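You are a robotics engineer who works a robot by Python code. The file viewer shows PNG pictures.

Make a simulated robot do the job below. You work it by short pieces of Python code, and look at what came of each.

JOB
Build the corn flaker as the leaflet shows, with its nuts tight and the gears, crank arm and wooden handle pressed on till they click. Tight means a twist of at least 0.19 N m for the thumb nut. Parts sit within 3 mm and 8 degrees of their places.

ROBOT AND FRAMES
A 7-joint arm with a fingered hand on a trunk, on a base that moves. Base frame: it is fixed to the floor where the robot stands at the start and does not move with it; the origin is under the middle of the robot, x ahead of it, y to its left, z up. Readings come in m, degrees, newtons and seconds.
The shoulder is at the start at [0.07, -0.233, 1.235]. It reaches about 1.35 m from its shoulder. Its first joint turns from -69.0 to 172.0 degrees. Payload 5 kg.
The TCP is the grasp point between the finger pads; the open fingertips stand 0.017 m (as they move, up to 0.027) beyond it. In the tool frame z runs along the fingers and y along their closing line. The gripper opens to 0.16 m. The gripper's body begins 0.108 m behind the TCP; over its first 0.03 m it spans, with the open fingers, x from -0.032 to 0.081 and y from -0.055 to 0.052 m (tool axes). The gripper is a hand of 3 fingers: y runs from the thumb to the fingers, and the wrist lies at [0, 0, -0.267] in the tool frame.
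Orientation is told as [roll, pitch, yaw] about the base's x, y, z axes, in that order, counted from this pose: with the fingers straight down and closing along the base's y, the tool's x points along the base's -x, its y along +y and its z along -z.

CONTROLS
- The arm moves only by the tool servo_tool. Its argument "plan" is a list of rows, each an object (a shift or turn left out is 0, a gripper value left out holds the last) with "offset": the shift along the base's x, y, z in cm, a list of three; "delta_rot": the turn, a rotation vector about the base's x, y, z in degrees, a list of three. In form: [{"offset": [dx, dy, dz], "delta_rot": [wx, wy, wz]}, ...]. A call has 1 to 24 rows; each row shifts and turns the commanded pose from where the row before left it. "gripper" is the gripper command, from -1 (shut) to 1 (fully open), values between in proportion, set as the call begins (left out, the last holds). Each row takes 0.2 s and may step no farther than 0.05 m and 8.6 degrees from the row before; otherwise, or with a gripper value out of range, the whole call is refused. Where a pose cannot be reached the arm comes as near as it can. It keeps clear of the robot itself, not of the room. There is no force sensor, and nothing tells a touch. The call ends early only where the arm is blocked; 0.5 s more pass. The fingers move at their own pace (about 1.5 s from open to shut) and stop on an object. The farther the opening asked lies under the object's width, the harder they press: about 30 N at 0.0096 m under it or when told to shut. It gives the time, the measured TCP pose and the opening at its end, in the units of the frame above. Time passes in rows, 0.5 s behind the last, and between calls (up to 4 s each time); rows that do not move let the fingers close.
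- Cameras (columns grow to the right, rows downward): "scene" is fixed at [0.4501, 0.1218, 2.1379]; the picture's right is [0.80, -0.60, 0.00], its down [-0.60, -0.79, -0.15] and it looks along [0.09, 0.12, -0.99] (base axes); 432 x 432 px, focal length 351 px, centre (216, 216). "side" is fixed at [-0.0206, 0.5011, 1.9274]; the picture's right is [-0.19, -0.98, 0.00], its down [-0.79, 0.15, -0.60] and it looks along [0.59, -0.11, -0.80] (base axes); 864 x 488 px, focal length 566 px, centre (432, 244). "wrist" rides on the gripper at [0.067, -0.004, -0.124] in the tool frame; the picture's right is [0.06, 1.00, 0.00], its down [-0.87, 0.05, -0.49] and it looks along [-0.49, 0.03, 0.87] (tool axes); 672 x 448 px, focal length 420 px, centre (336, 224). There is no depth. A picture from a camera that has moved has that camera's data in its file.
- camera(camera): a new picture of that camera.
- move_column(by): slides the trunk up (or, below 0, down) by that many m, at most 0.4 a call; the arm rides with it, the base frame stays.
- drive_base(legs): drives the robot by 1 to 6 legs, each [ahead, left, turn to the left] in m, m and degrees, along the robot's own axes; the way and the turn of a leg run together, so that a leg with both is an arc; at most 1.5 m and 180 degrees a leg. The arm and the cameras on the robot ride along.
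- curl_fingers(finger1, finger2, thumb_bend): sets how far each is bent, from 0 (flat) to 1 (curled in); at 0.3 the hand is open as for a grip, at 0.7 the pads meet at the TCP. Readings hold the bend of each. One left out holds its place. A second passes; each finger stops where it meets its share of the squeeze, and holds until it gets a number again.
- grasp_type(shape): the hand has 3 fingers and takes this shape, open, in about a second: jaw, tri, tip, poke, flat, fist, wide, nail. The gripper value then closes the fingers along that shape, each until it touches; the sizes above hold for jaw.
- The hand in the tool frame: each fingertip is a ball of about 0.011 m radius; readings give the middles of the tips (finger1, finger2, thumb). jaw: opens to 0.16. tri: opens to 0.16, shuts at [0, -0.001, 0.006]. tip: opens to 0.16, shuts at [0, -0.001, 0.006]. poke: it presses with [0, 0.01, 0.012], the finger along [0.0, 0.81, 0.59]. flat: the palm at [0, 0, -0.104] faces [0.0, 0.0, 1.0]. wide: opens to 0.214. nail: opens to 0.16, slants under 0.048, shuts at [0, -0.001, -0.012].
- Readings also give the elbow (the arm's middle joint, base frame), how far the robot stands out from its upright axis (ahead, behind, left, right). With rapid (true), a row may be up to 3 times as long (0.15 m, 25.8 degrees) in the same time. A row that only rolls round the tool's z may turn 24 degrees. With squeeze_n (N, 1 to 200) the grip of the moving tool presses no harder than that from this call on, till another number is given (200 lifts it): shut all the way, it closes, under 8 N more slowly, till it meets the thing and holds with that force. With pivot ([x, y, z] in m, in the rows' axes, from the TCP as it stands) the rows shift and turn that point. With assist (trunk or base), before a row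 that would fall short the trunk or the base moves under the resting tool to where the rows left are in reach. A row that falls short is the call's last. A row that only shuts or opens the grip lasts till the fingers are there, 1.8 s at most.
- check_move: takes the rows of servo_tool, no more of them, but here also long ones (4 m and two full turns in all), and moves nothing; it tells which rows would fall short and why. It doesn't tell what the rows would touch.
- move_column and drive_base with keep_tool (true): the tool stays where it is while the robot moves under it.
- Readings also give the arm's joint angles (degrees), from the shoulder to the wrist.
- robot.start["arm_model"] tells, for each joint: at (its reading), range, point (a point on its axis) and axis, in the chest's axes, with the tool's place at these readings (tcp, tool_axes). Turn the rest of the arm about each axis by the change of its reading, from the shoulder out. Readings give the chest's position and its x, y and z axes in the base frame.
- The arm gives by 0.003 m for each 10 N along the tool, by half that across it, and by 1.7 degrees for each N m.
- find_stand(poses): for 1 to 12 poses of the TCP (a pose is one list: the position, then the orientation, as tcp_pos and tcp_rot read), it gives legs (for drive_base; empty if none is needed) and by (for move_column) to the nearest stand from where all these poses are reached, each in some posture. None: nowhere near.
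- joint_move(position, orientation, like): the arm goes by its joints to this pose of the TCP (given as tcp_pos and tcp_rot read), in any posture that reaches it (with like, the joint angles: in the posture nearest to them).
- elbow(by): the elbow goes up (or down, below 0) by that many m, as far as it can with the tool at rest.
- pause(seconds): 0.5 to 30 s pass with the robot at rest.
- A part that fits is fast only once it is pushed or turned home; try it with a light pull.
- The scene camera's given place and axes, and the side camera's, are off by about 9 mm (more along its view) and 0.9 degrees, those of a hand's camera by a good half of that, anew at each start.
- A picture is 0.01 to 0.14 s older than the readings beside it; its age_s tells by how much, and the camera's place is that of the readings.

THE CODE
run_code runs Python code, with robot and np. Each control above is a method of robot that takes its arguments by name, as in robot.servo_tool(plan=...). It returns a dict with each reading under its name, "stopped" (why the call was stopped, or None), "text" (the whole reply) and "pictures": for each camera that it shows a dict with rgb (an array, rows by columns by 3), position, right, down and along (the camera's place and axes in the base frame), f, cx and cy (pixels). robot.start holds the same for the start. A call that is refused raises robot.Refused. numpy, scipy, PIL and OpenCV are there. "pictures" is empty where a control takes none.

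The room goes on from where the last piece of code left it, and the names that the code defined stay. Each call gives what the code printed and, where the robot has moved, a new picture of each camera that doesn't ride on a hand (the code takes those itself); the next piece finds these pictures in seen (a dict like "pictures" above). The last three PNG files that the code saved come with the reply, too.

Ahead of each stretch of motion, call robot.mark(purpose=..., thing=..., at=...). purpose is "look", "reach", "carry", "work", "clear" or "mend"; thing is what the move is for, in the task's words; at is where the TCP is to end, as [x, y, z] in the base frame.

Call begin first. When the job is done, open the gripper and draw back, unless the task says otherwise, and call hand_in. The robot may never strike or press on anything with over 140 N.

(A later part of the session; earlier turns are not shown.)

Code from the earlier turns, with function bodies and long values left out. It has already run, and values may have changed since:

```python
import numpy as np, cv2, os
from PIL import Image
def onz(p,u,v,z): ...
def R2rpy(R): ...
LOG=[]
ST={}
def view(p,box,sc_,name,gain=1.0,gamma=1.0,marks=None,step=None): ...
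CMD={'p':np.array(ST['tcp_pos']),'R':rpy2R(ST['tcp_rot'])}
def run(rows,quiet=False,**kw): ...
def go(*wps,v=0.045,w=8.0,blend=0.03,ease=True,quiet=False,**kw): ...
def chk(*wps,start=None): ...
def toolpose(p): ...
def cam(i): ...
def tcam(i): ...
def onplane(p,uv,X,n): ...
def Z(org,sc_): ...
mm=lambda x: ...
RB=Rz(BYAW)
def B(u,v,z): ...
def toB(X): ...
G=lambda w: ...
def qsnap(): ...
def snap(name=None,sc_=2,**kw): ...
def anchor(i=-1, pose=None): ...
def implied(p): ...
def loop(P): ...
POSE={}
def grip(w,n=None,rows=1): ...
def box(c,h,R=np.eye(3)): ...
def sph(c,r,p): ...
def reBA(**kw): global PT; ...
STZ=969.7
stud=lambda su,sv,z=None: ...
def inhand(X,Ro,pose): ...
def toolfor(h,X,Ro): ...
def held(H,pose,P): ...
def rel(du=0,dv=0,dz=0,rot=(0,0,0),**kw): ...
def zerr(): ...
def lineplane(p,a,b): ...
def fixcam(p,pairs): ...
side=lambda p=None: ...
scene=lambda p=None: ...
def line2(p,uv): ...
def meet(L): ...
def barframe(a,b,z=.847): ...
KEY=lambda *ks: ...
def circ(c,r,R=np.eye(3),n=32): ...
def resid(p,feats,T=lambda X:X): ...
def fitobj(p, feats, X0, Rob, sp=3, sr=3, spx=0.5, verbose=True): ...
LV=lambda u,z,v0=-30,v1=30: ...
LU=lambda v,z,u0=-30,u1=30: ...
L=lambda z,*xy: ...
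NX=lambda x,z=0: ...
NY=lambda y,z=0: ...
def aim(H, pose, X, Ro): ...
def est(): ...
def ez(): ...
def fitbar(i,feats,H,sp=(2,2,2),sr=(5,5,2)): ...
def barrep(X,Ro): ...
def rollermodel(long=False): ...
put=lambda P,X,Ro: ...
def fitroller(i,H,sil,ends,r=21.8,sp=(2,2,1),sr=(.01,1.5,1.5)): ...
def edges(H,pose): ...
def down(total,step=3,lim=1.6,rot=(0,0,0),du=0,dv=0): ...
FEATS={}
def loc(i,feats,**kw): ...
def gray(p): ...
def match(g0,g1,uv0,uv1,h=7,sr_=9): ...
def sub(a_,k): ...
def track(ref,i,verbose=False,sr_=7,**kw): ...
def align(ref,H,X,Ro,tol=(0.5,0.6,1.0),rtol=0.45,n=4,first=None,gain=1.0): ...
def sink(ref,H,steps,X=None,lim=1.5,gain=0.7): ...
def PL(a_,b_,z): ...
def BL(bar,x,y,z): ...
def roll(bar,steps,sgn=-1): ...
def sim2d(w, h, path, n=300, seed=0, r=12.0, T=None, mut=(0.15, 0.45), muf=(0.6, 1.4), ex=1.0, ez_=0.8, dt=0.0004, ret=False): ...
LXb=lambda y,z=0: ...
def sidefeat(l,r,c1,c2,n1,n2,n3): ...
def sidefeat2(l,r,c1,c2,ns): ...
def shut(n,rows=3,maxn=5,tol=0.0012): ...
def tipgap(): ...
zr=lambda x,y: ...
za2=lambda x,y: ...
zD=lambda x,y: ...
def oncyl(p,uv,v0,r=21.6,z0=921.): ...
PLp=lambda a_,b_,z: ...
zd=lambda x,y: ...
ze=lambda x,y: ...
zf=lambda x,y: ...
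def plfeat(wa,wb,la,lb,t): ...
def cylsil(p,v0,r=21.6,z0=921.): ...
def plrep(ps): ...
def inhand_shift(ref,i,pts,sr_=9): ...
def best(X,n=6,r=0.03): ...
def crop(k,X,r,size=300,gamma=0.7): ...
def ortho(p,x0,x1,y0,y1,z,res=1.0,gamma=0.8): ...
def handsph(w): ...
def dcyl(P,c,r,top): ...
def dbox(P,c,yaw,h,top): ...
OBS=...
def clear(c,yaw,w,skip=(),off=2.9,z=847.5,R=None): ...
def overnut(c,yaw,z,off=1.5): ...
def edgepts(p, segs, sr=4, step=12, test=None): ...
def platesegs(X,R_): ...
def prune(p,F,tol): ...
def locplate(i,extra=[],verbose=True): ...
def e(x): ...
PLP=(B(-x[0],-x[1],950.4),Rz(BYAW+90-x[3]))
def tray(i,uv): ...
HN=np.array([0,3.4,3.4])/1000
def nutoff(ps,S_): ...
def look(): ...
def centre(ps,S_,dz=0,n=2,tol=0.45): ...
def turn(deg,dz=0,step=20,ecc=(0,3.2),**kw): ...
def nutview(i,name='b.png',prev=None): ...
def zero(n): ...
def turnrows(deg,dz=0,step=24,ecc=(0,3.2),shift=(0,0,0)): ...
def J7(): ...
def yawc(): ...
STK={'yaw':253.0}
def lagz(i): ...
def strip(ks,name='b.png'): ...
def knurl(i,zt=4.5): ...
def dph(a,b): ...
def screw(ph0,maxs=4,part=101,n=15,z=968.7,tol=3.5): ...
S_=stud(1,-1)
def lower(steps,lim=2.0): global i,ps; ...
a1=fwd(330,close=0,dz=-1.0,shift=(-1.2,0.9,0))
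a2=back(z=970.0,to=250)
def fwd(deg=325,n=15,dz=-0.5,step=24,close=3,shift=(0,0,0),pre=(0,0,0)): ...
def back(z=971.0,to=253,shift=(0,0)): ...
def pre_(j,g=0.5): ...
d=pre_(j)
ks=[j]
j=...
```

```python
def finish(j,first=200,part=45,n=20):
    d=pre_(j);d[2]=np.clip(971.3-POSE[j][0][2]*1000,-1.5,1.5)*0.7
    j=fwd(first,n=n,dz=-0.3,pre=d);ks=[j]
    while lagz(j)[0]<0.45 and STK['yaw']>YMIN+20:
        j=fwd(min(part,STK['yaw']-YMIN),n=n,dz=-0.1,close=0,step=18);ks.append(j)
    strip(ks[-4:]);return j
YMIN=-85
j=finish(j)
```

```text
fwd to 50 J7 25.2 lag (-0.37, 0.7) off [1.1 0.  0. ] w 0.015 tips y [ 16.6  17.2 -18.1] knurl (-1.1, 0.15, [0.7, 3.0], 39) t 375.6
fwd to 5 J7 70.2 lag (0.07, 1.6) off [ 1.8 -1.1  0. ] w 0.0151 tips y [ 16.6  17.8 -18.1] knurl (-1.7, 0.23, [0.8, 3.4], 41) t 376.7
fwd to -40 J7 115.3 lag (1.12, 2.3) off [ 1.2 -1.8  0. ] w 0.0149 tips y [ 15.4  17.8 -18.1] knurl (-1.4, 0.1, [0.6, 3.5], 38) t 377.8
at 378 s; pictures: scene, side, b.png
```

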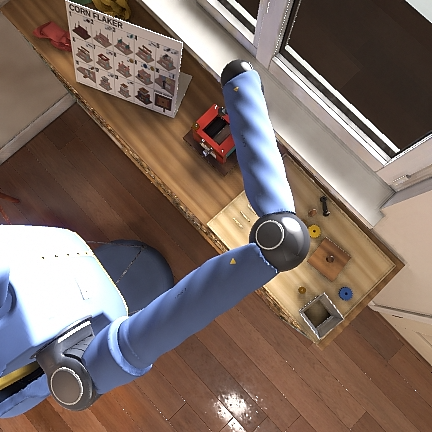

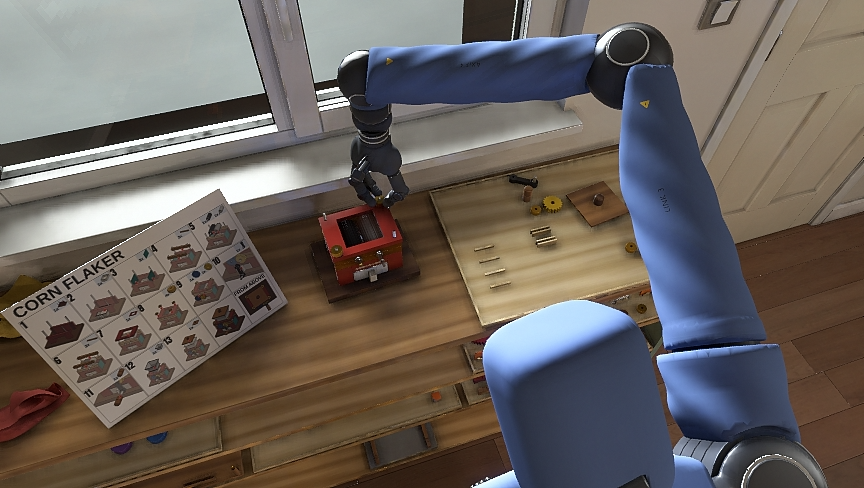

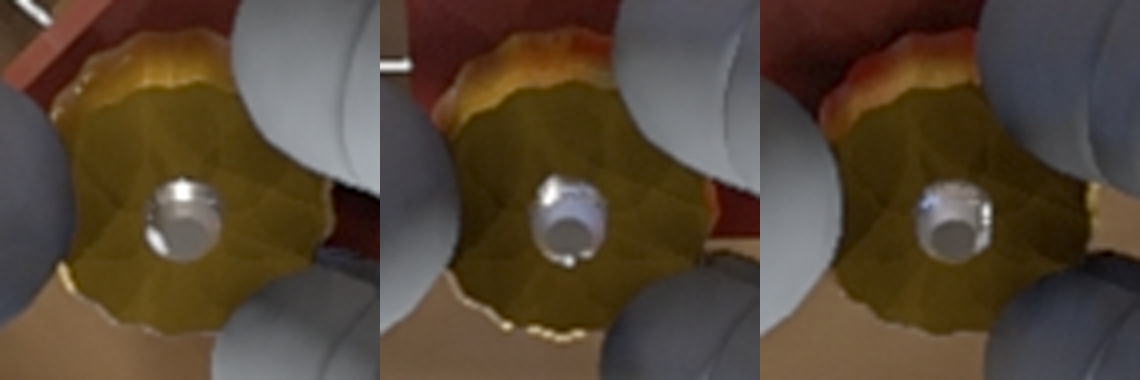

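```python
p0=CMD['p'].copy()
robot.mark(purpose='clear',thing='thumb nut 2',at=[p0[0],p0[1],0.985])
run(zero(1)+[{'offset':[0,0,0.3]}],gripper=G(0.033),squeeze_n=200,quiet=True)
i,ps=look();print(lagz(i),ST['grip_width']);nutview(i,prev=j)
for k in ['nutB','nutD']: OBS.pop(k,None)
cA=np.array([0.6794,-0.1172]);cC=np.array([0.8335,0.0715])
for y in range(-60,260,15): print(y,np.round(clear(cA*1000,y,33,skip=('nutA',))[0],1),clear(cA*1000,y,33,skip=('nutA',))[1],np.round(clear(cC*1000,y,30,skip=('nutC',))[0],1),clear(cC*1000,y,30,skip=('nutC',))[1])
```

```text
(0.24, 1.9) 0.0333
-60 -6.1 hopper -18.9 handle
-45 -15.9 hopper -11.1 handle
-30 -19.2 hopper -0.8 handle
-15 -24.1 hopper -7.5 yellow
0 -25.8 hopper -12.5 yellow
15 -24.1 hopper -12.5 yellow
30 -19.2 hopper -12.5 yellow
45 -15.9 hopper -8.2 yellow
60 -5.0 hopper -1.2 yellow
75 9.6 hopper -4.7 handle
90 10.7 hopper -15.6 handle
105 -2.4 hopper -19.0 handle
120 -12.2 hopper -9.2 handle
135 -19.0 hopper -7.0 yellow
150 -21.3 hopper -11.8 yellow
165 -22.4 hopper -12.5 yellow
180 -20.1 hopper -10.7 yellow
195 -22.4 hopper -6.1 yellow
210 -21.3 hopper -10.2 yellow
225 -19.0 hopper -12.5 yellow
240 -12.2 hopper -12.1 yellow
255 -2.3 hopper -17.2 handle
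at 379 s; pictures: scene, side, b.png
```

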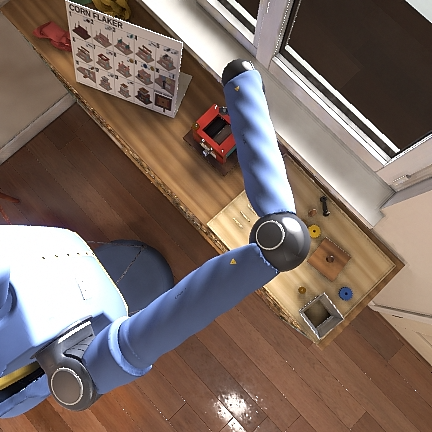

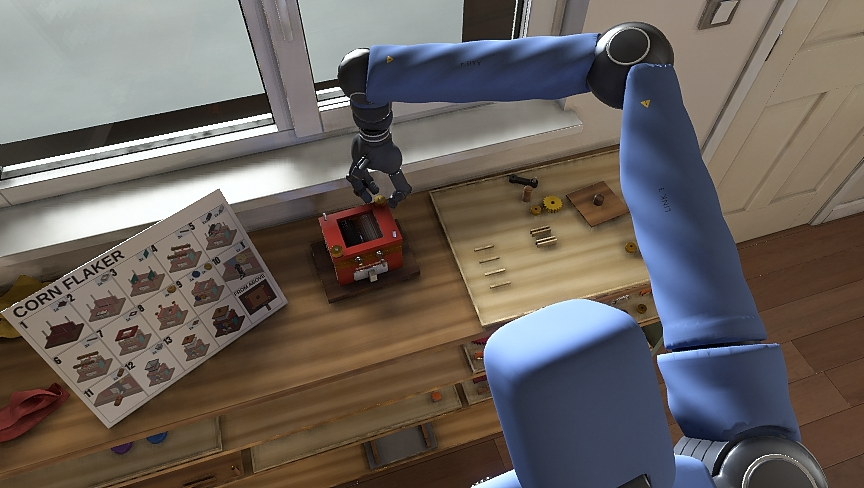

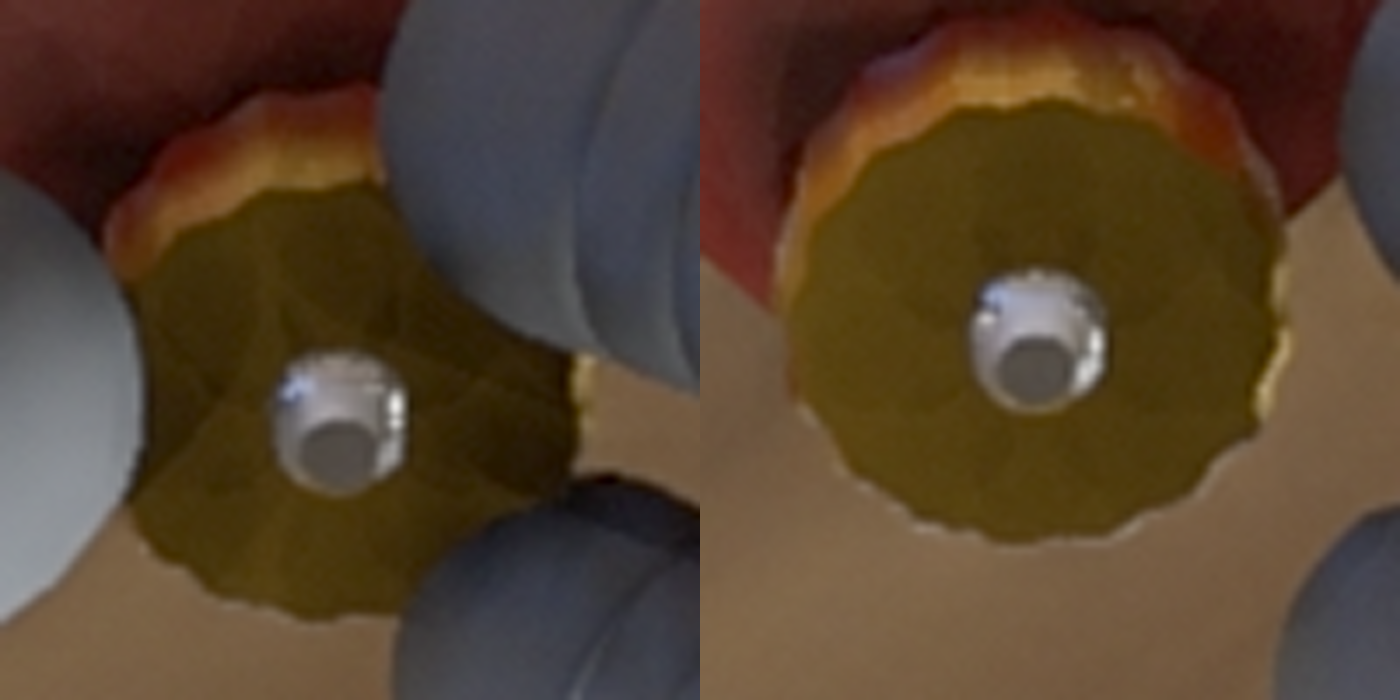

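```python
anchor(pose=ps);p0=CMD['p'].copy()
wps=[(np.array([p0[0],p0[1],1.008]),-38),(np.array([0.76,0.20,1.02]),20),(overnut(cA,82,940)+[0,0.006,0],80),(overnut(cA,82,878,2.5),82)]
robot.mark(purpose='reach',thing='thumb nut 3',at=overnut(cA,82,846,2.5).tolist())
go(*wps)
i=snap('a.png',marks=[np.array([cA[0],cA[1],0.8425])]);print(ST['elbow'])
```

```text
t 383.6 tcp [ 0.6816 -0.119   0.8756] [-0.4, -0.3, 81.4] err mm [-0.3 -1.5 -2.4] deg [ 0.24 -0.44 -0.6 ] w 0.0331 q [121.2, 59.8, -132.4, 110.4, -70.8, 8.6, -34.9]
snap 189 pose [ 682.3 -118.2  876.5] [-0.34 -0.23 81.43] vs cmd [ 0.4 -0.7 -1.5] [ 0.18 -0.37 -0.57]
[0.346, -0.3528, 1.3733]
at 384 s; pictures: scene, side, a.png
```

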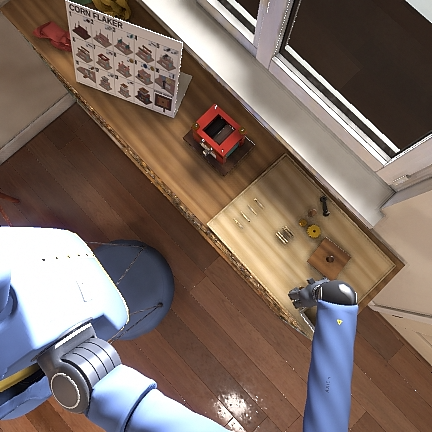

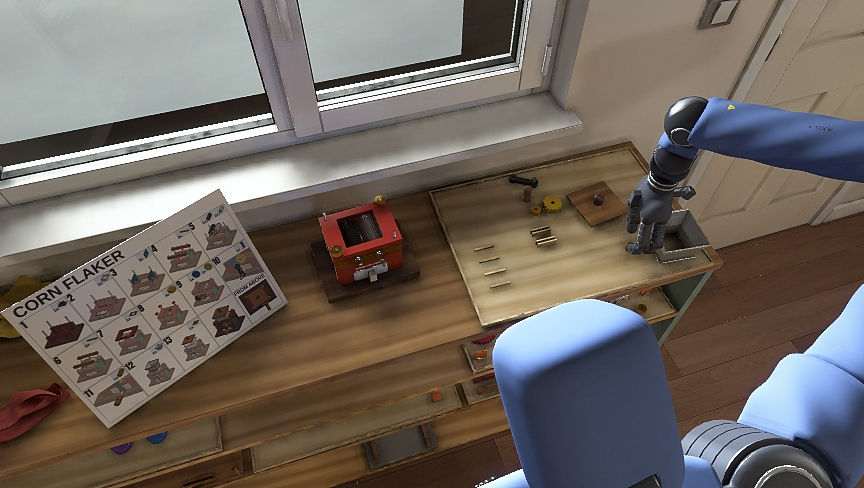

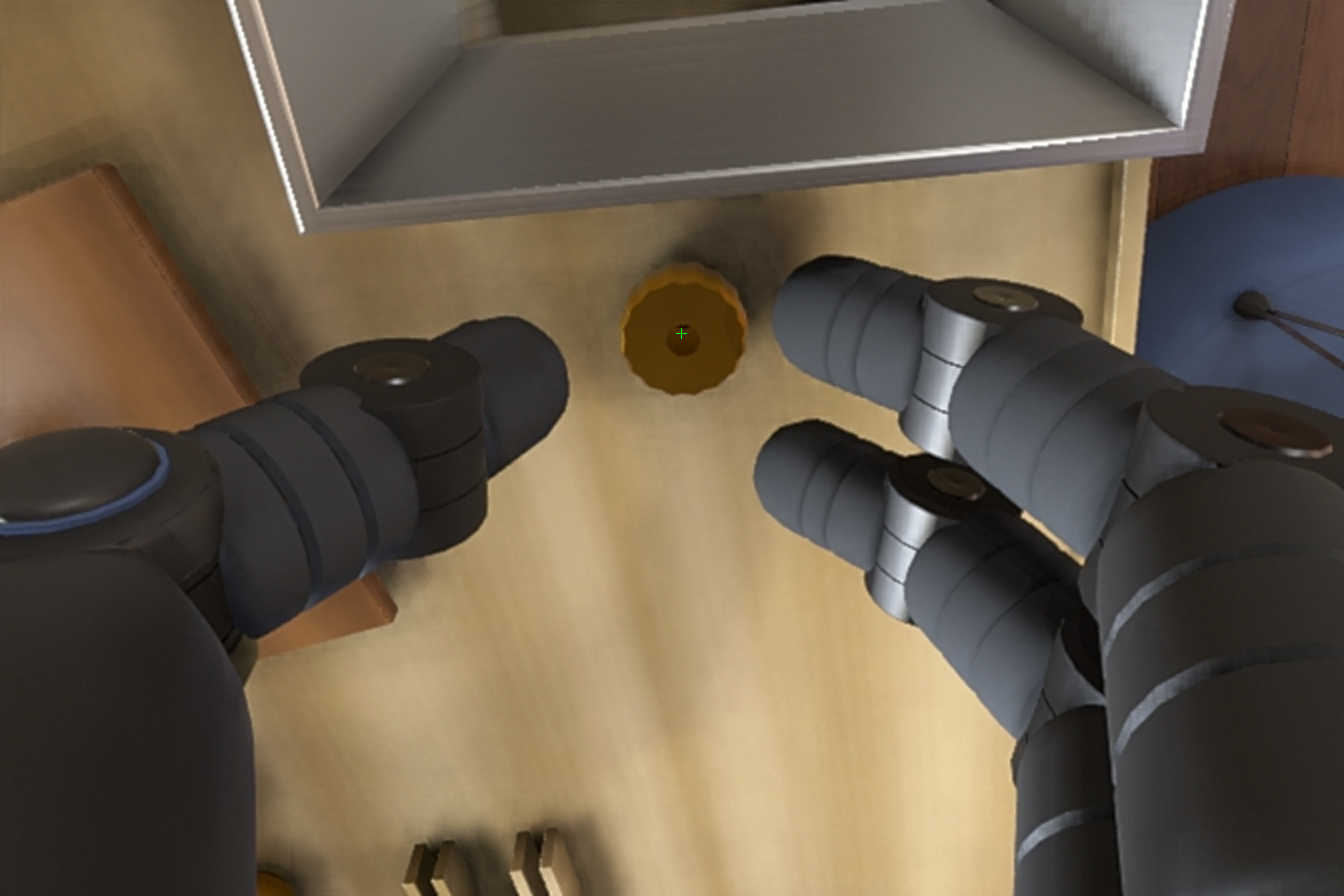

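```python
hop1=i;anchor(i)
cA=onz(cam(i),683/2,340/2,0.8425)[:2];print(cA)
go((overnut(cA,82,847.3,2.8),82),v=0.012,gripper=G(0.029))
hop2=snap('b.png')
run(zero(2),gripper=-1,squeeze_n=15)
i=snap('a.png');print(ST['fingertips'],tipgap())
```

```text
[ 0.6793 -0.1158]
t 385.0 tcp [ 0.679  -0.1162  0.8477] [0.4, 0.2, 81.8] err mm [-3.  -0.   0.4] deg [-0.14  0.42 -0.2 ] w 0.0299 q [117.5, 59.7, -131.1, 109.7, -70.2, 7.0, -35.5]
snap 190 pose [ 680.5 -116.6  847.9] [ 0.42  0.16 81.89] vs cmd [-1.6 -0.4  0.6] [-0.1   0.44 -0.11]
t 386.5 tcp [ 0.679  -0.1162  0.8475] [0.4, 0.2, 81.8] err mm [-3.  -0.   0.2] deg [-0.14  0.42 -0.2 ] w 0.0156 q [117.5, 59.7, -131.1, 109.7, -70.2, 7.0, -35.5]
snap 191 pose [ 680.5 -116.5  847.7] [ 0.43  0.15 81.89] vs cmd [-1.5 -0.4  0.4] [-0.09  0.45 -0.11]
[[0.0147, 0.0179, 0.0059], [-0.014, 0.0171, 0.0063], [-0.0004, -0.0185, 0.0042]] 0.036000000000000004
at 386 s; pictures: scene, side, b.png, a.png
```

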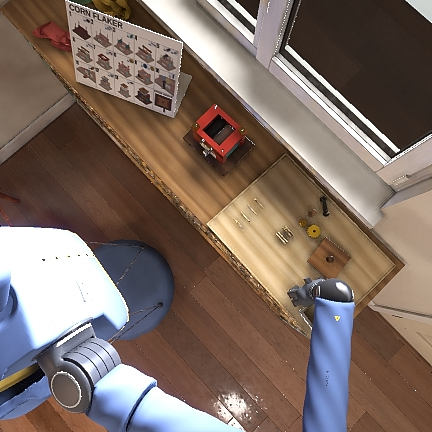

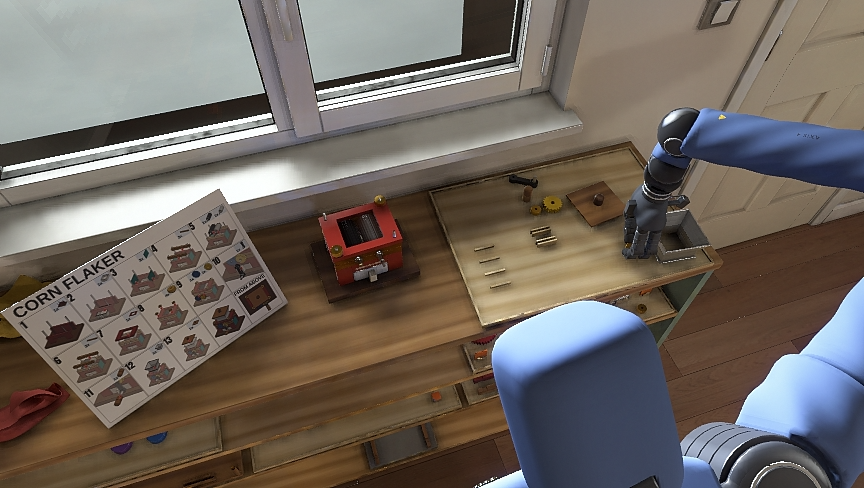

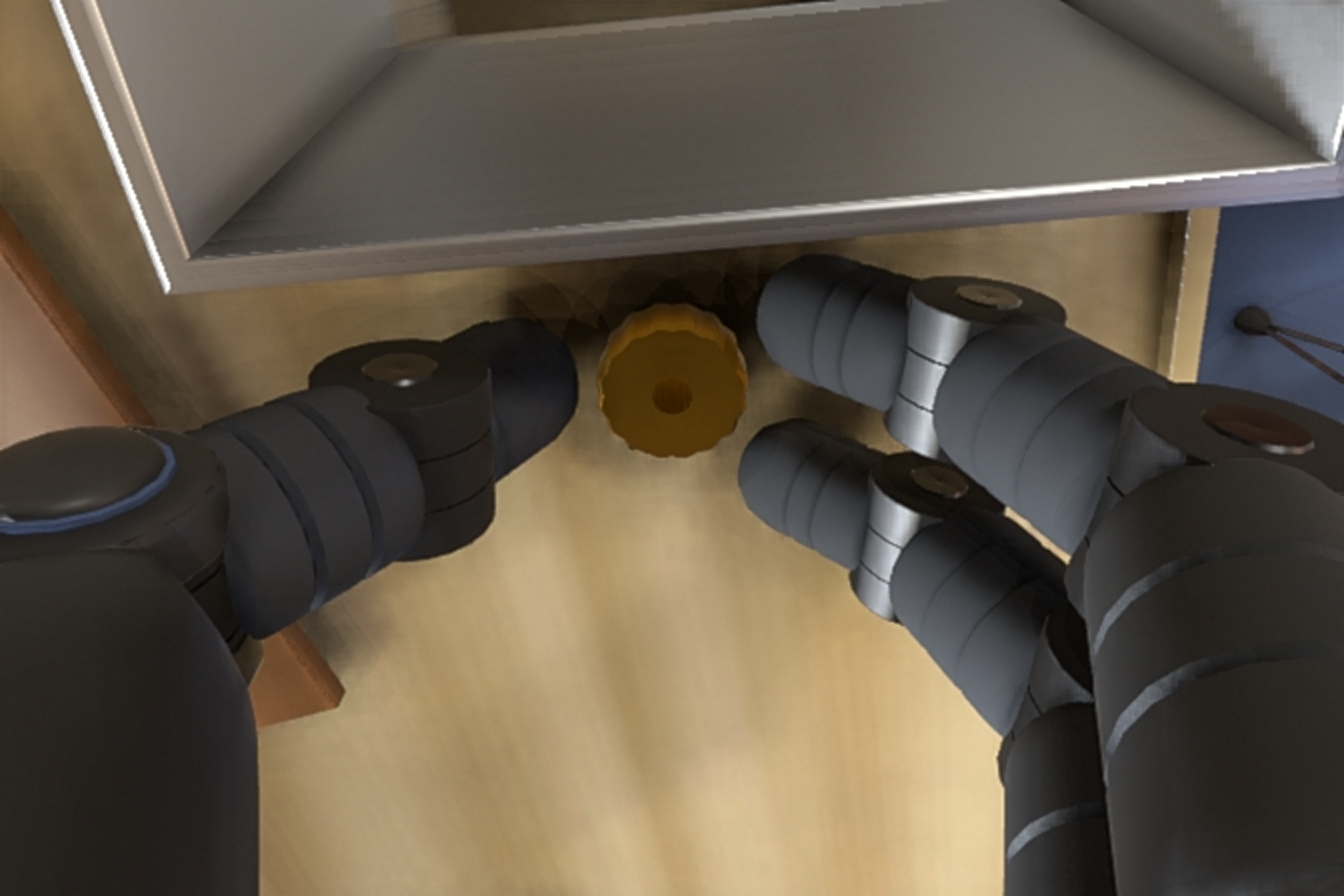

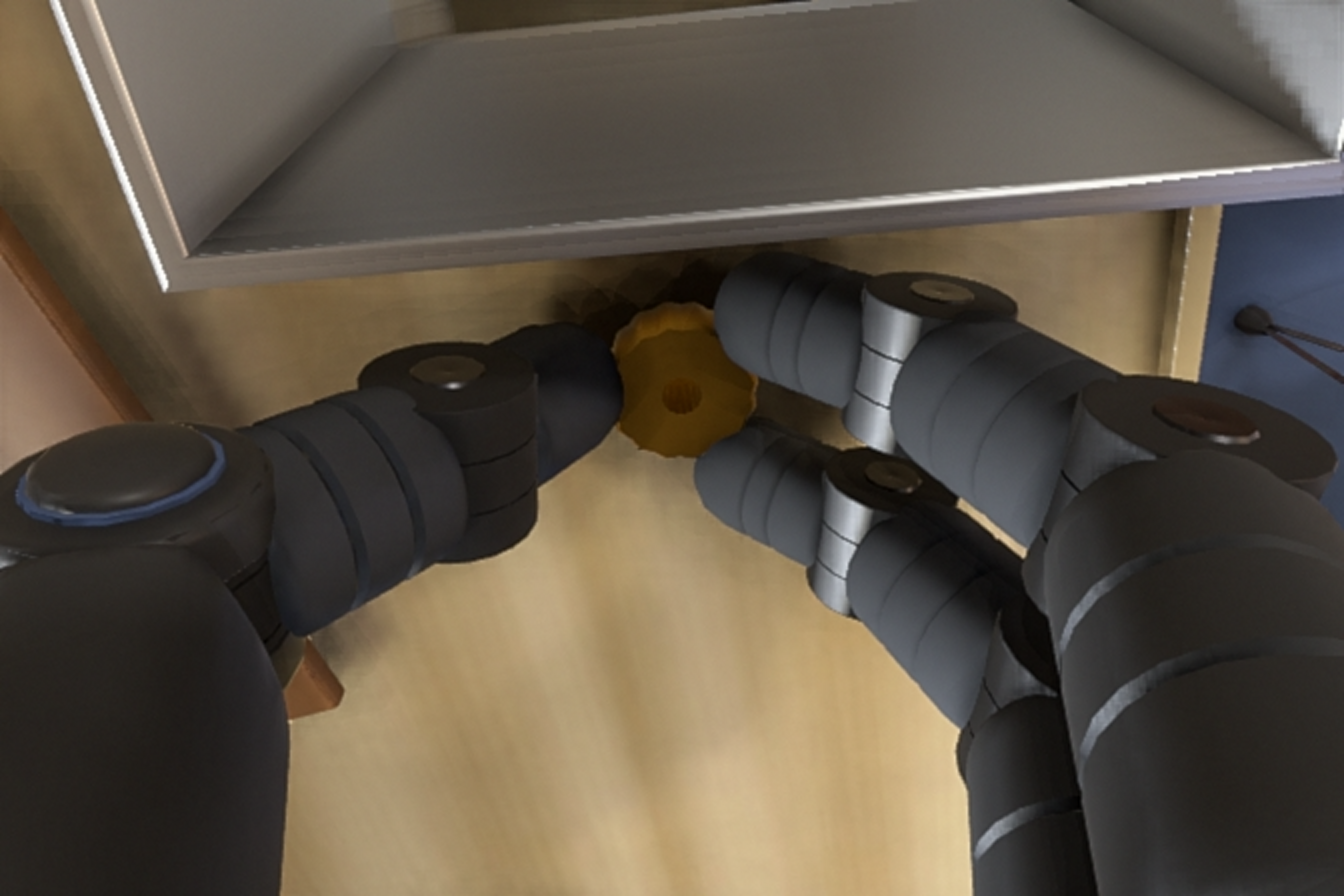

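```python
S_=stud(-1,-1)
robot.mark(purpose='carry',thing='thumb nut 3',at=overnut(S_,245,972,3).tolist())
p0=CMD['p'].copy()
wps=[(p0+[0,0.004,0.075],82),(np.array([0.69,0.10,0.99]),150),(np.array([0.715,0.33,1.025]),220),(overnut(S_,245,1020,2.9),245),(overnut(S_,245,STZ+25,2.9),245)]
chk(*wps)
go(*wps,w=8.4)
i,ps=look();print(nutoff(ps,S_),toB(ps[0]),mm(ps[0]-CMD['p']),len(FEATS[i]),ST['elbow'],ST["joints allow a turn about the tool's z of"],knurl(i))
view(cam(i),(0,0,672,448),2,'a.png',marks=[S_]+[np.array([s[0],s[1]]) for s in platesegs(*PLP)]);nutview(i)
```

```text
every row is in reach
fingertips at the last pose, as now bent (base frame): [[0.753, 0.446, 0.989], [0.739, 0.419, 0.989], [0.713, 0.448, 0.991]]
t 391.6 tcp [0.7299 0.4375 0.9947] [-0.1, 0.4, -114.6] err mm [-1.5 -2.6  0. ] deg [ 0.41 -0.08  0.4 ] w 0.0156 q [122.2, 8.7, -119.6, 100.2, -60.3, 26.8, -154.8]
(array([0.8205, 1.0088, 0.    ]), array([-0.4682,  0.1152,  0.    ])) [-53.7 -63.6 994.4] [-1.1 -1.1 -0.3] 4 [0.5563, 0.0685, 1.5162] [330.0, -20.0] (7.6, 0.26, [0.3, 2.7], 49)
at 392 s; pictures: scene, side, a.png, b.png
```

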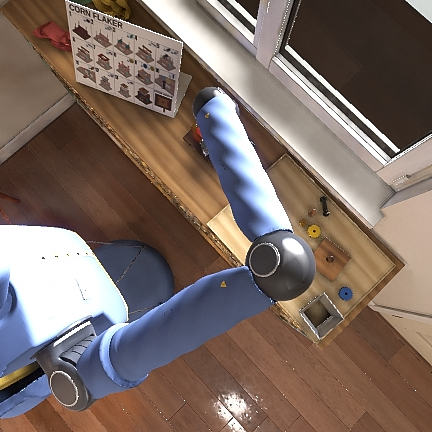

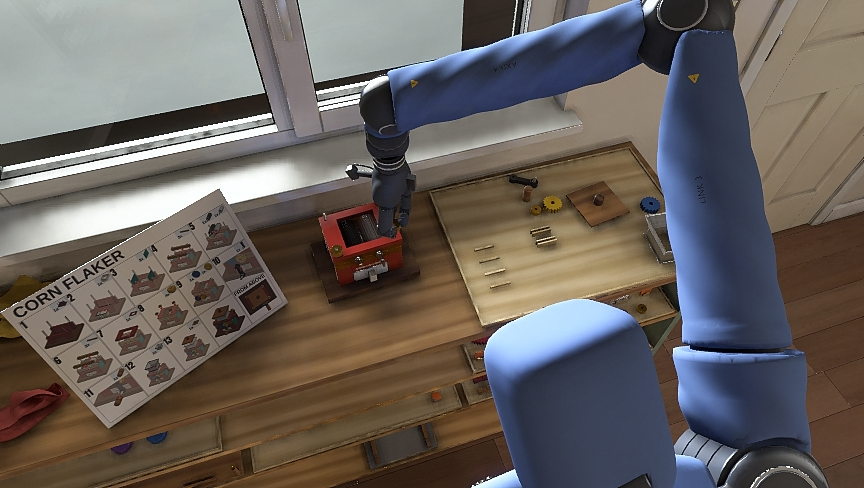

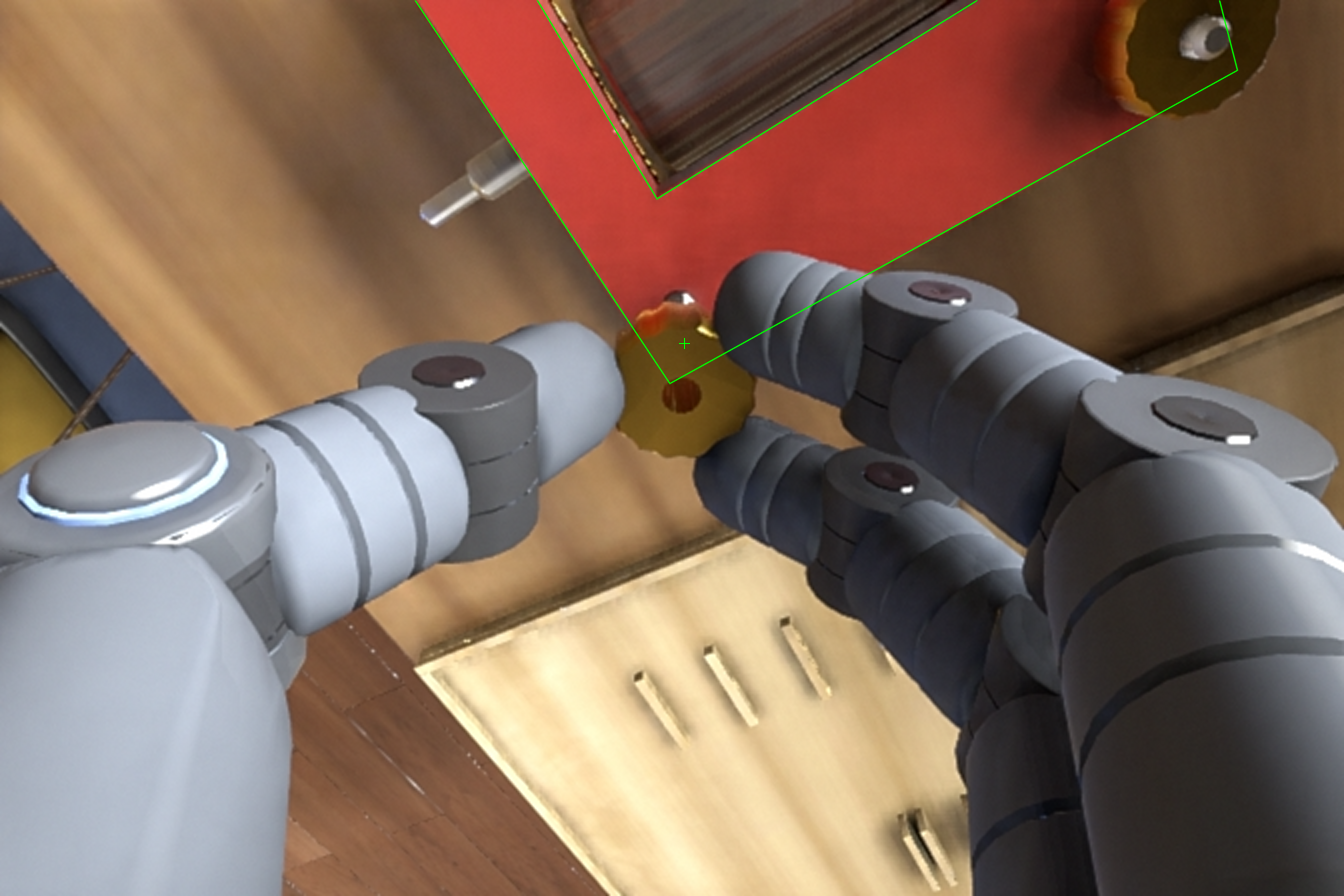

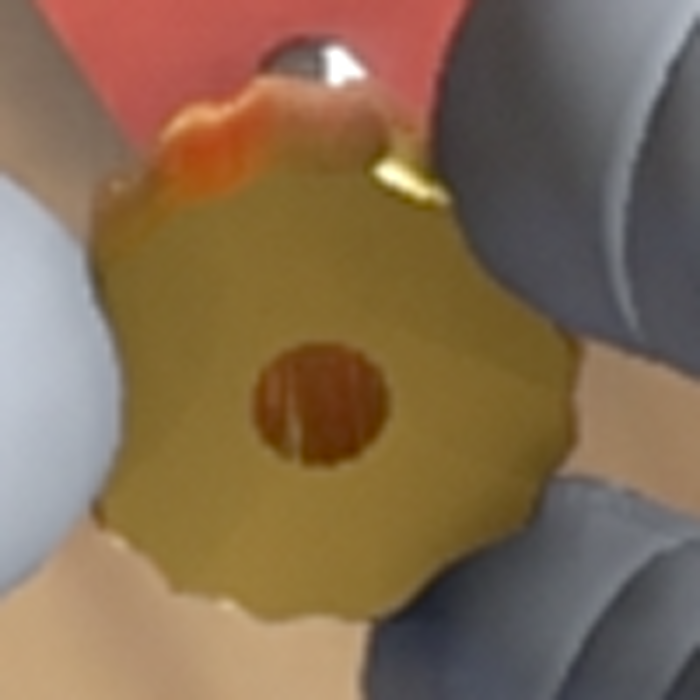

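```python
HN0=HN.copy();HN=np.array([0.2,2.75,4.5])/1000
anchor(pose=ps);ps=centre(ps,S_,dz=-3.2,n=1)
d=nutoff(ps,S_)[0]
if np.hypot(*d[:2])<1.3:
    lower([6.5],lim=1.5)
nutview(i)
```

```text
off [1.24 0.47 0.  ] [-0.47  0.12  0.  ] z 994.4
  off [ 0.5  -2.16  0.  ] [0.14 0.04 0.  ] z 992.1
at 392 s; pictures: scene, side, b.png
```

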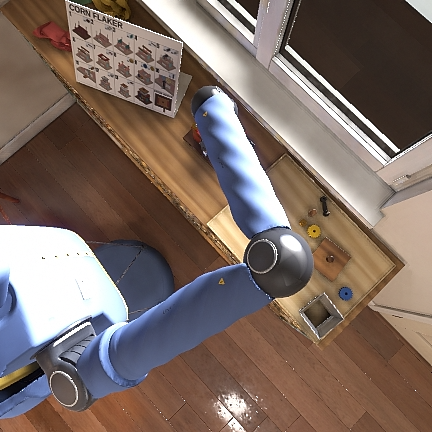

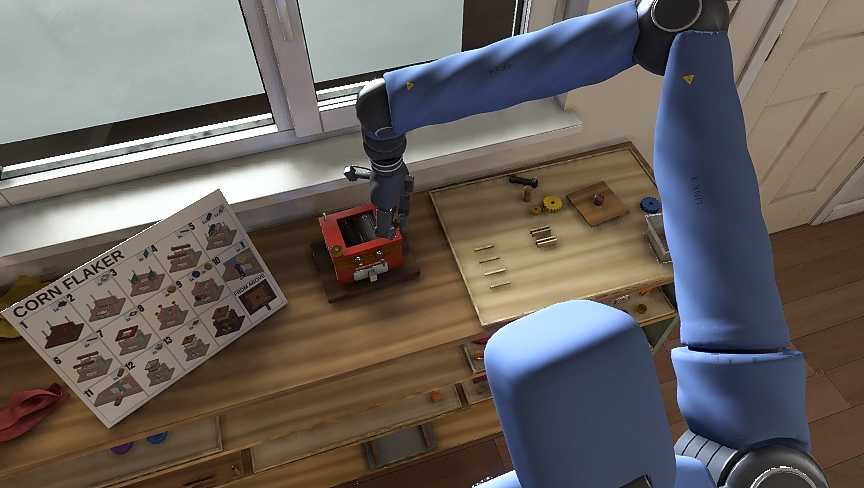

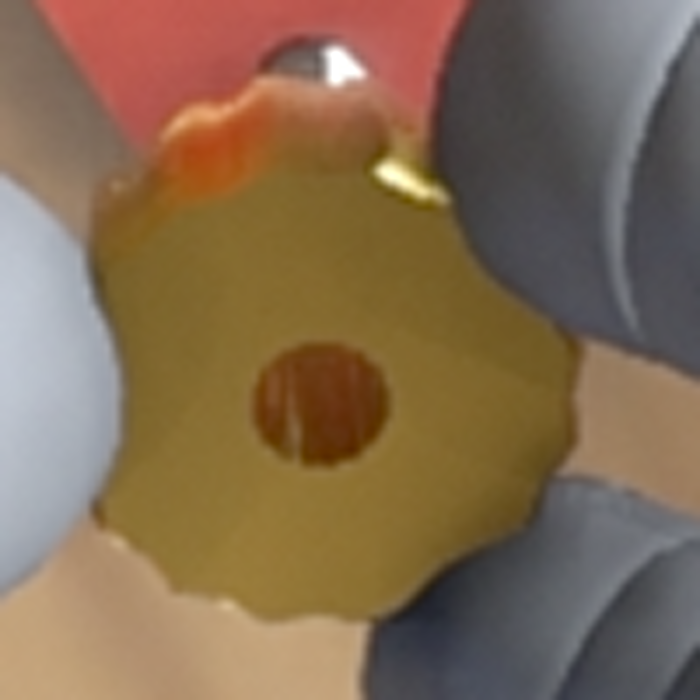

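```python
for k in range(3):
    d,w=nutoff(ps,S_)
    if np.hypot(*d[:2])<0.9: break
    rel(d[0]*0.85,d[1]*0.85,-1.0 if k==0 else 0,quiet=True,v=0.006,ease=False);i,ps=look();print(nutoff(ps,S_),ps[0][2])
if np.hypot(*nutoff(ps,S_)[0][:2])<1.0:
    lower([6.5],lim=1.5)
nutview(i)
```

```text
(array([-1.1562,  0.6443,  0.    ]), array([0.1103, 0.1106, 0.    ])) 0.9914700333795536
(array([-0.1351, -0.0706,  0.    ]), array([0.1436, 0.0671, 0.    ])) 0.99059878762309
z 984.6 lag 0.5 off [ 0.5 -0.4  0. ] [0.1 0.  0. ] (7.3, 0.27, [0.3, 2.7], 52)
at 394 s; pictures: scene, side, b.png
```

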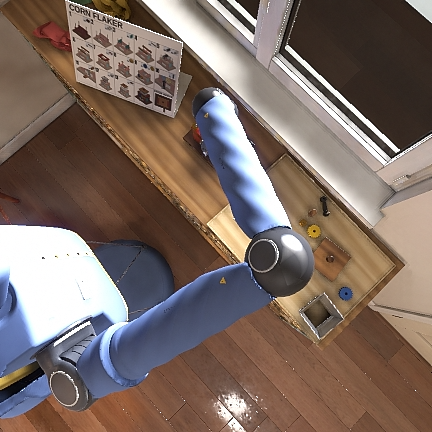

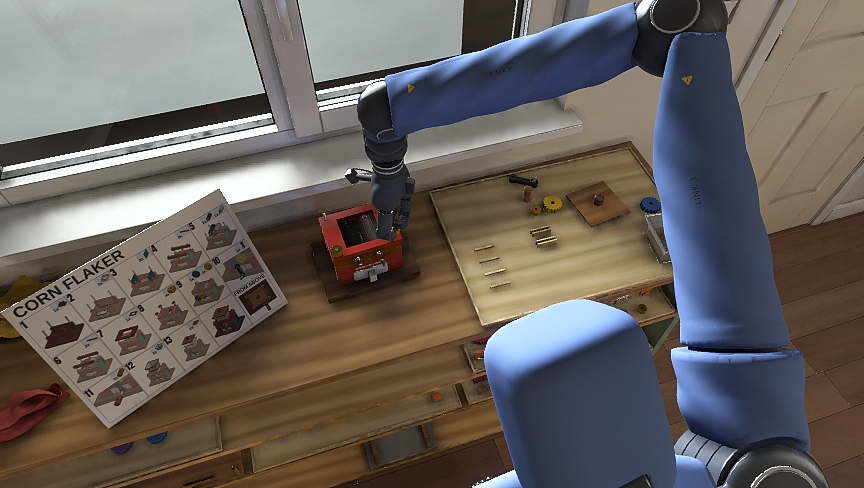

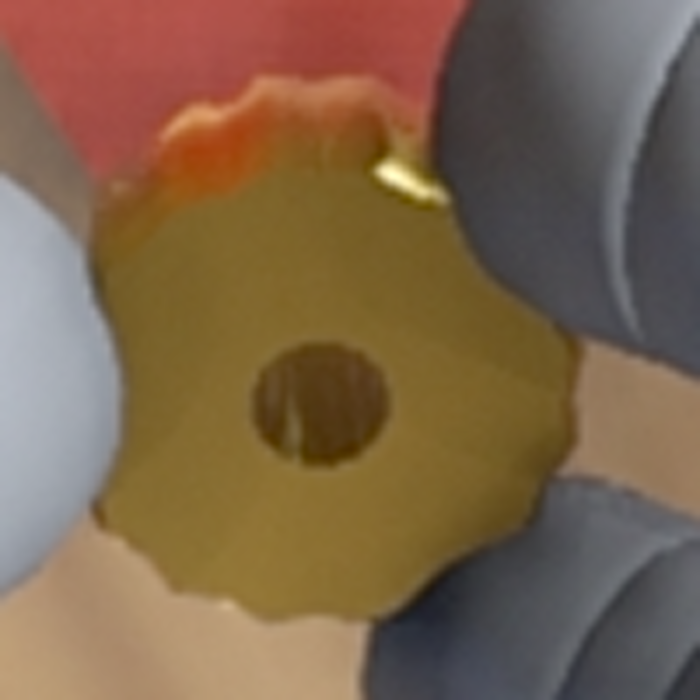

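```python
lower([7.5,5.5],lim=1.3);nutview(i);print(mm(CMD['p']),mm(ps[0]),R2rpy(CMD['R']))
```

```text
z 977.9 lag 0.8 off [-0.4 -0.4  0. ] [0.1 0.1 0. ] (6.5, 0.25, [0.3, 2.6], 51)
z 972.0 lag 0.3 off [ 0.2 -0.5  0. ] [0.2 0.1 0. ] (8.1, 0.21, [-0.0, 2.5], 53)
[731.2 437.7 970.7] [731.1 440.3 972. ] [   0.0948    0.0655 -114.4787]
at 395 s; pictures: scene, side, b.png
```

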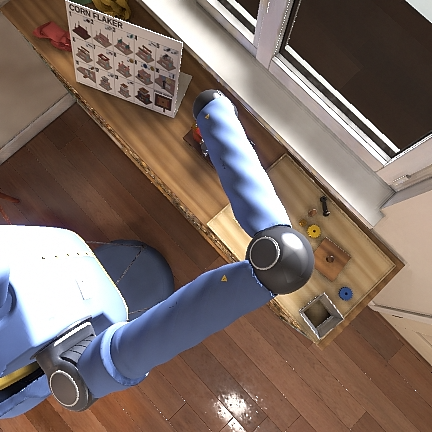

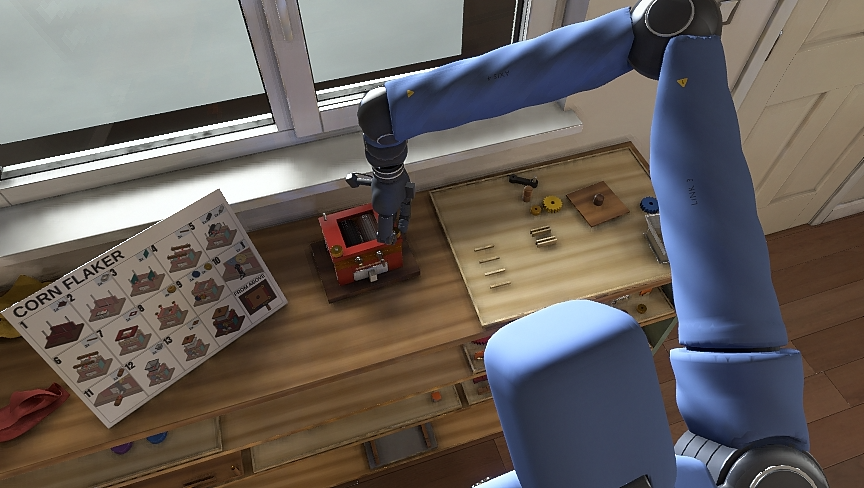

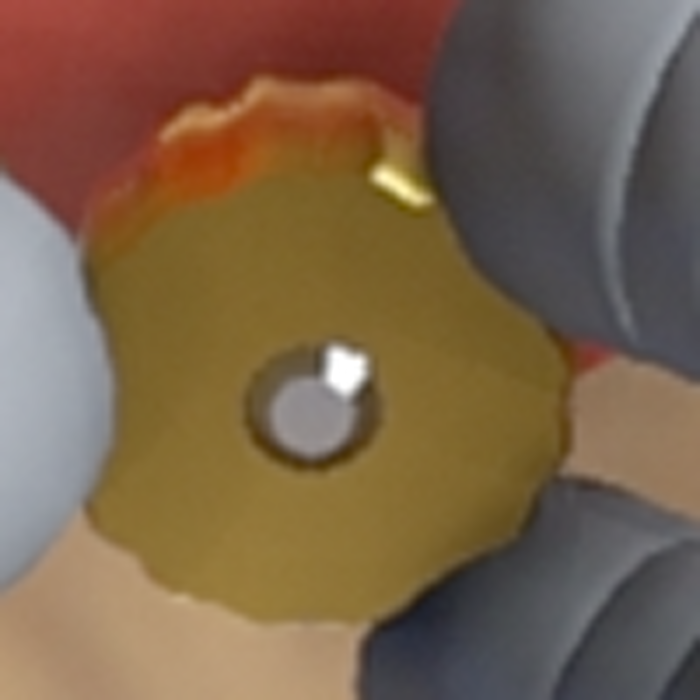

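```python
robot.mark(purpose='work',thing='thumb nut 3',at=overnut(S_,-80,971,3.2).tolist())
STK['yaw']=245.5
j=fwd(328,close=0,dz=-0.8,shift=(0.2,1.0,0));ks=[j];print(ST["joints allow a turn about the tool's z of"])
HN=HN0.copy()
j=back(z=970.8,to=250);ks.append(j);print(ST["joints allow a turn about the tool's z of"])
def pre_(j,g=0.5,z=971.0):
    d=nutoff(POSE[j],S_)[0]*g;d[np.abs(d)<0.35]=0
    e=z-POSE[j][0][2]*1000;d[2]=0 if abs(e)<0.8 else e*0.6;return d
j=fwd(332,dz=-0.4,pre=pre_(j));ks.append(j)
j=back(z=CMD['p'][2]*1000+0.2,to=250);ks.append(j)
strip(ks)
```

```text
fwd to -82 J7 169.4 lag (-0.54, 1.1) off [ 0.3 -0.7  0. ] w 0.0174 tips y [ 17.   16.1 -18.5] knurl (7.1, 0.25, [-0.3, 3.4], 57) t 398.9
[0.0, -360.0]
back J7 -145.2 off [ 0.2 -0.2  0. ] z 971.3 cmd z 970.8 elbow [0.4796, 0.1903, 1.6134]
[330.0, -20.0]
fwd to -82 J7 168.3 lag (-0.26, 0.5) off [ 0.3 -0.8  0. ] w 0.0131 tips y [ 17.5  17.1 -17.2] knurl (-2.0, 0.19, [-0.1, 3.9], 52) t 408.8
back J7 -145.0 off [-0.6  0.5  0. ] z 970.7 cmd z 970.6 elbow [0.4782, 0.1909, 1.6157]
at 414 s; pictures: scene, side, b.png
```

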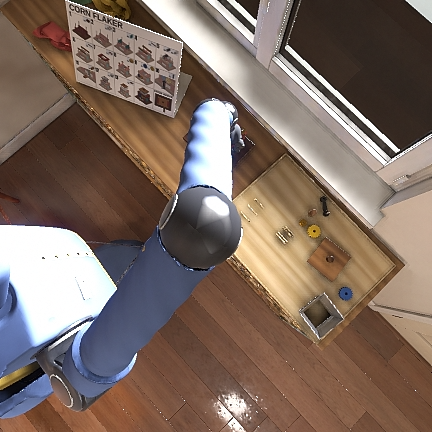

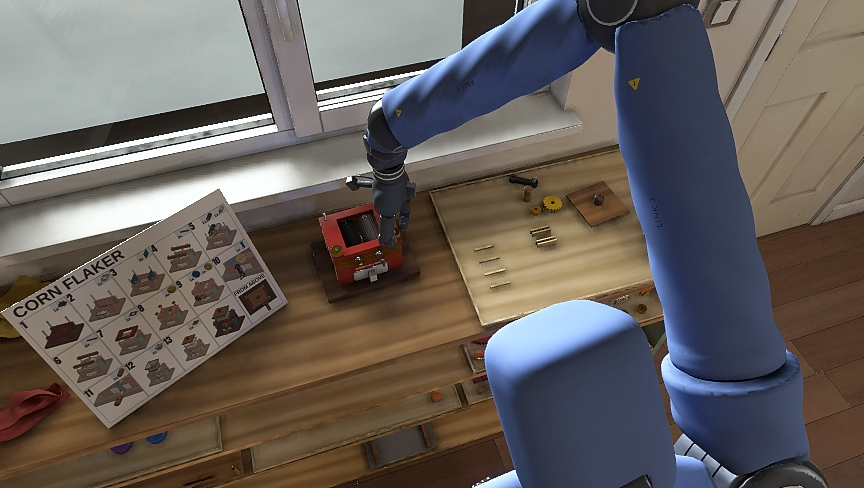

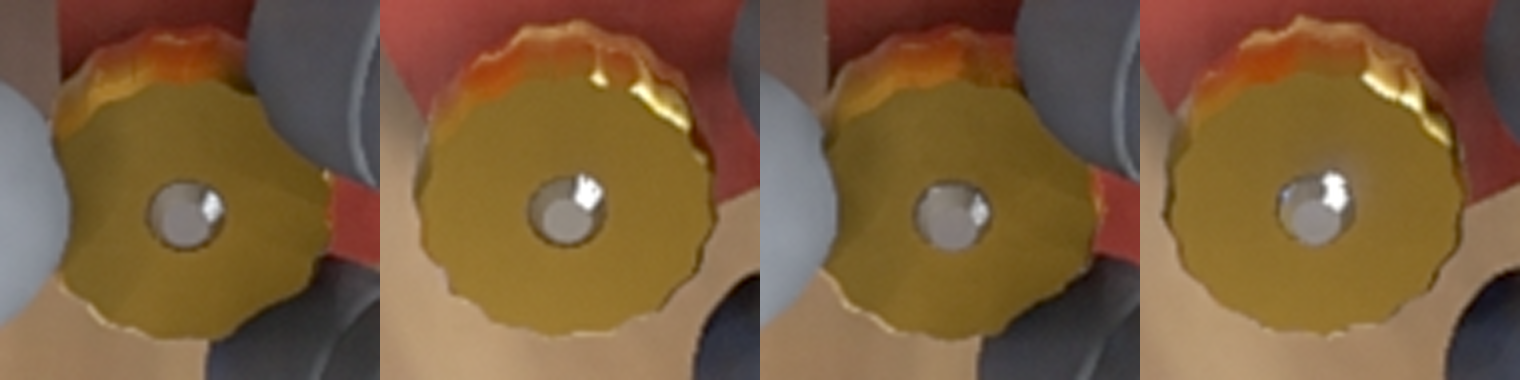

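```python
ks=[]
j=fwd(330,dz=-0.3,pre=pre_(j));ks.append(j)
j=back(z=CMD['p'][2]*1000+0.3,to=260)
j=fwd(340,dz=-0.3,pre=pre_(j));ks.append(j)
if lagz(j)[0]<0.35:
    j=back(z=CMD['p'][2]*1000+0.3,to=260)
    YMIN=-80
    j=finish(j,first=230,part=36)
```

```text
fwd to -80 J7 166.3 lag (-0.31, 0.7) off [ 0.4 -1.4  0. ] w 0.0128 tips y [ 17.9  17.9 -17.9] knurl (8.2, 0.25, [-0.1, 4.1], 49) t 418.3
back J7 -153.8 off [-0.5  0.6  0. ] z 972.4 cmd z 970.6 elbow [0.4702, 0.2057, 1.6238]
fwd to -80 J7 166.5 lag (-0.2, 1.6) off [ 0.6 -0.1  0. ] w 0.0152 tips y [ 19.8  14.5 -18. ] knurl (10.0, 0.25, [2.0, 3.8], 46) t 428.2
back J7 -153.9 off [-0.3 -0.7  0. ] z 971.0 cmd z 969.8 elbow [0.4718, 0.2054, 1.6184]
fwd to 30 J7 56.7 lag (-0.18, 2.1) off [ 0.7 -0.1  0. ] w 0.0143 tips y [ 18.1  17.5 -16.2] knurl (4.4, 0.27, [1.6, 4.1], 45) t 437.1
fwd to -6 J7 92.9 lag (0.08, 4.5) off [ 1.9 -0.3  0. ] w 0.0142 tips y [ 15.   17.5 -12.9] knurl (5.0, 0.21, [2.5, 3.8], 22) t 438.1
fwd to -42 J7 128.7 lag (0.19, 7.2) off [ 1.3 -2.5  0. ] w 0.0106 tips y [14.1 15.3 -8.5] knurl (-1.7, 0.44, [0.2, -2.1], 18) t 439.1
fwd to -78 J7 164.4 lag (0.46, 7.8) off [ 0.8 -3.8  0. ] w 0.0096 tips y [12.1 15.8 -7.7] knurl (4.2, 0.51, [2.1, 0.9], 14) t 440.3
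at 440 s; pictures: scene, side, b.png
```

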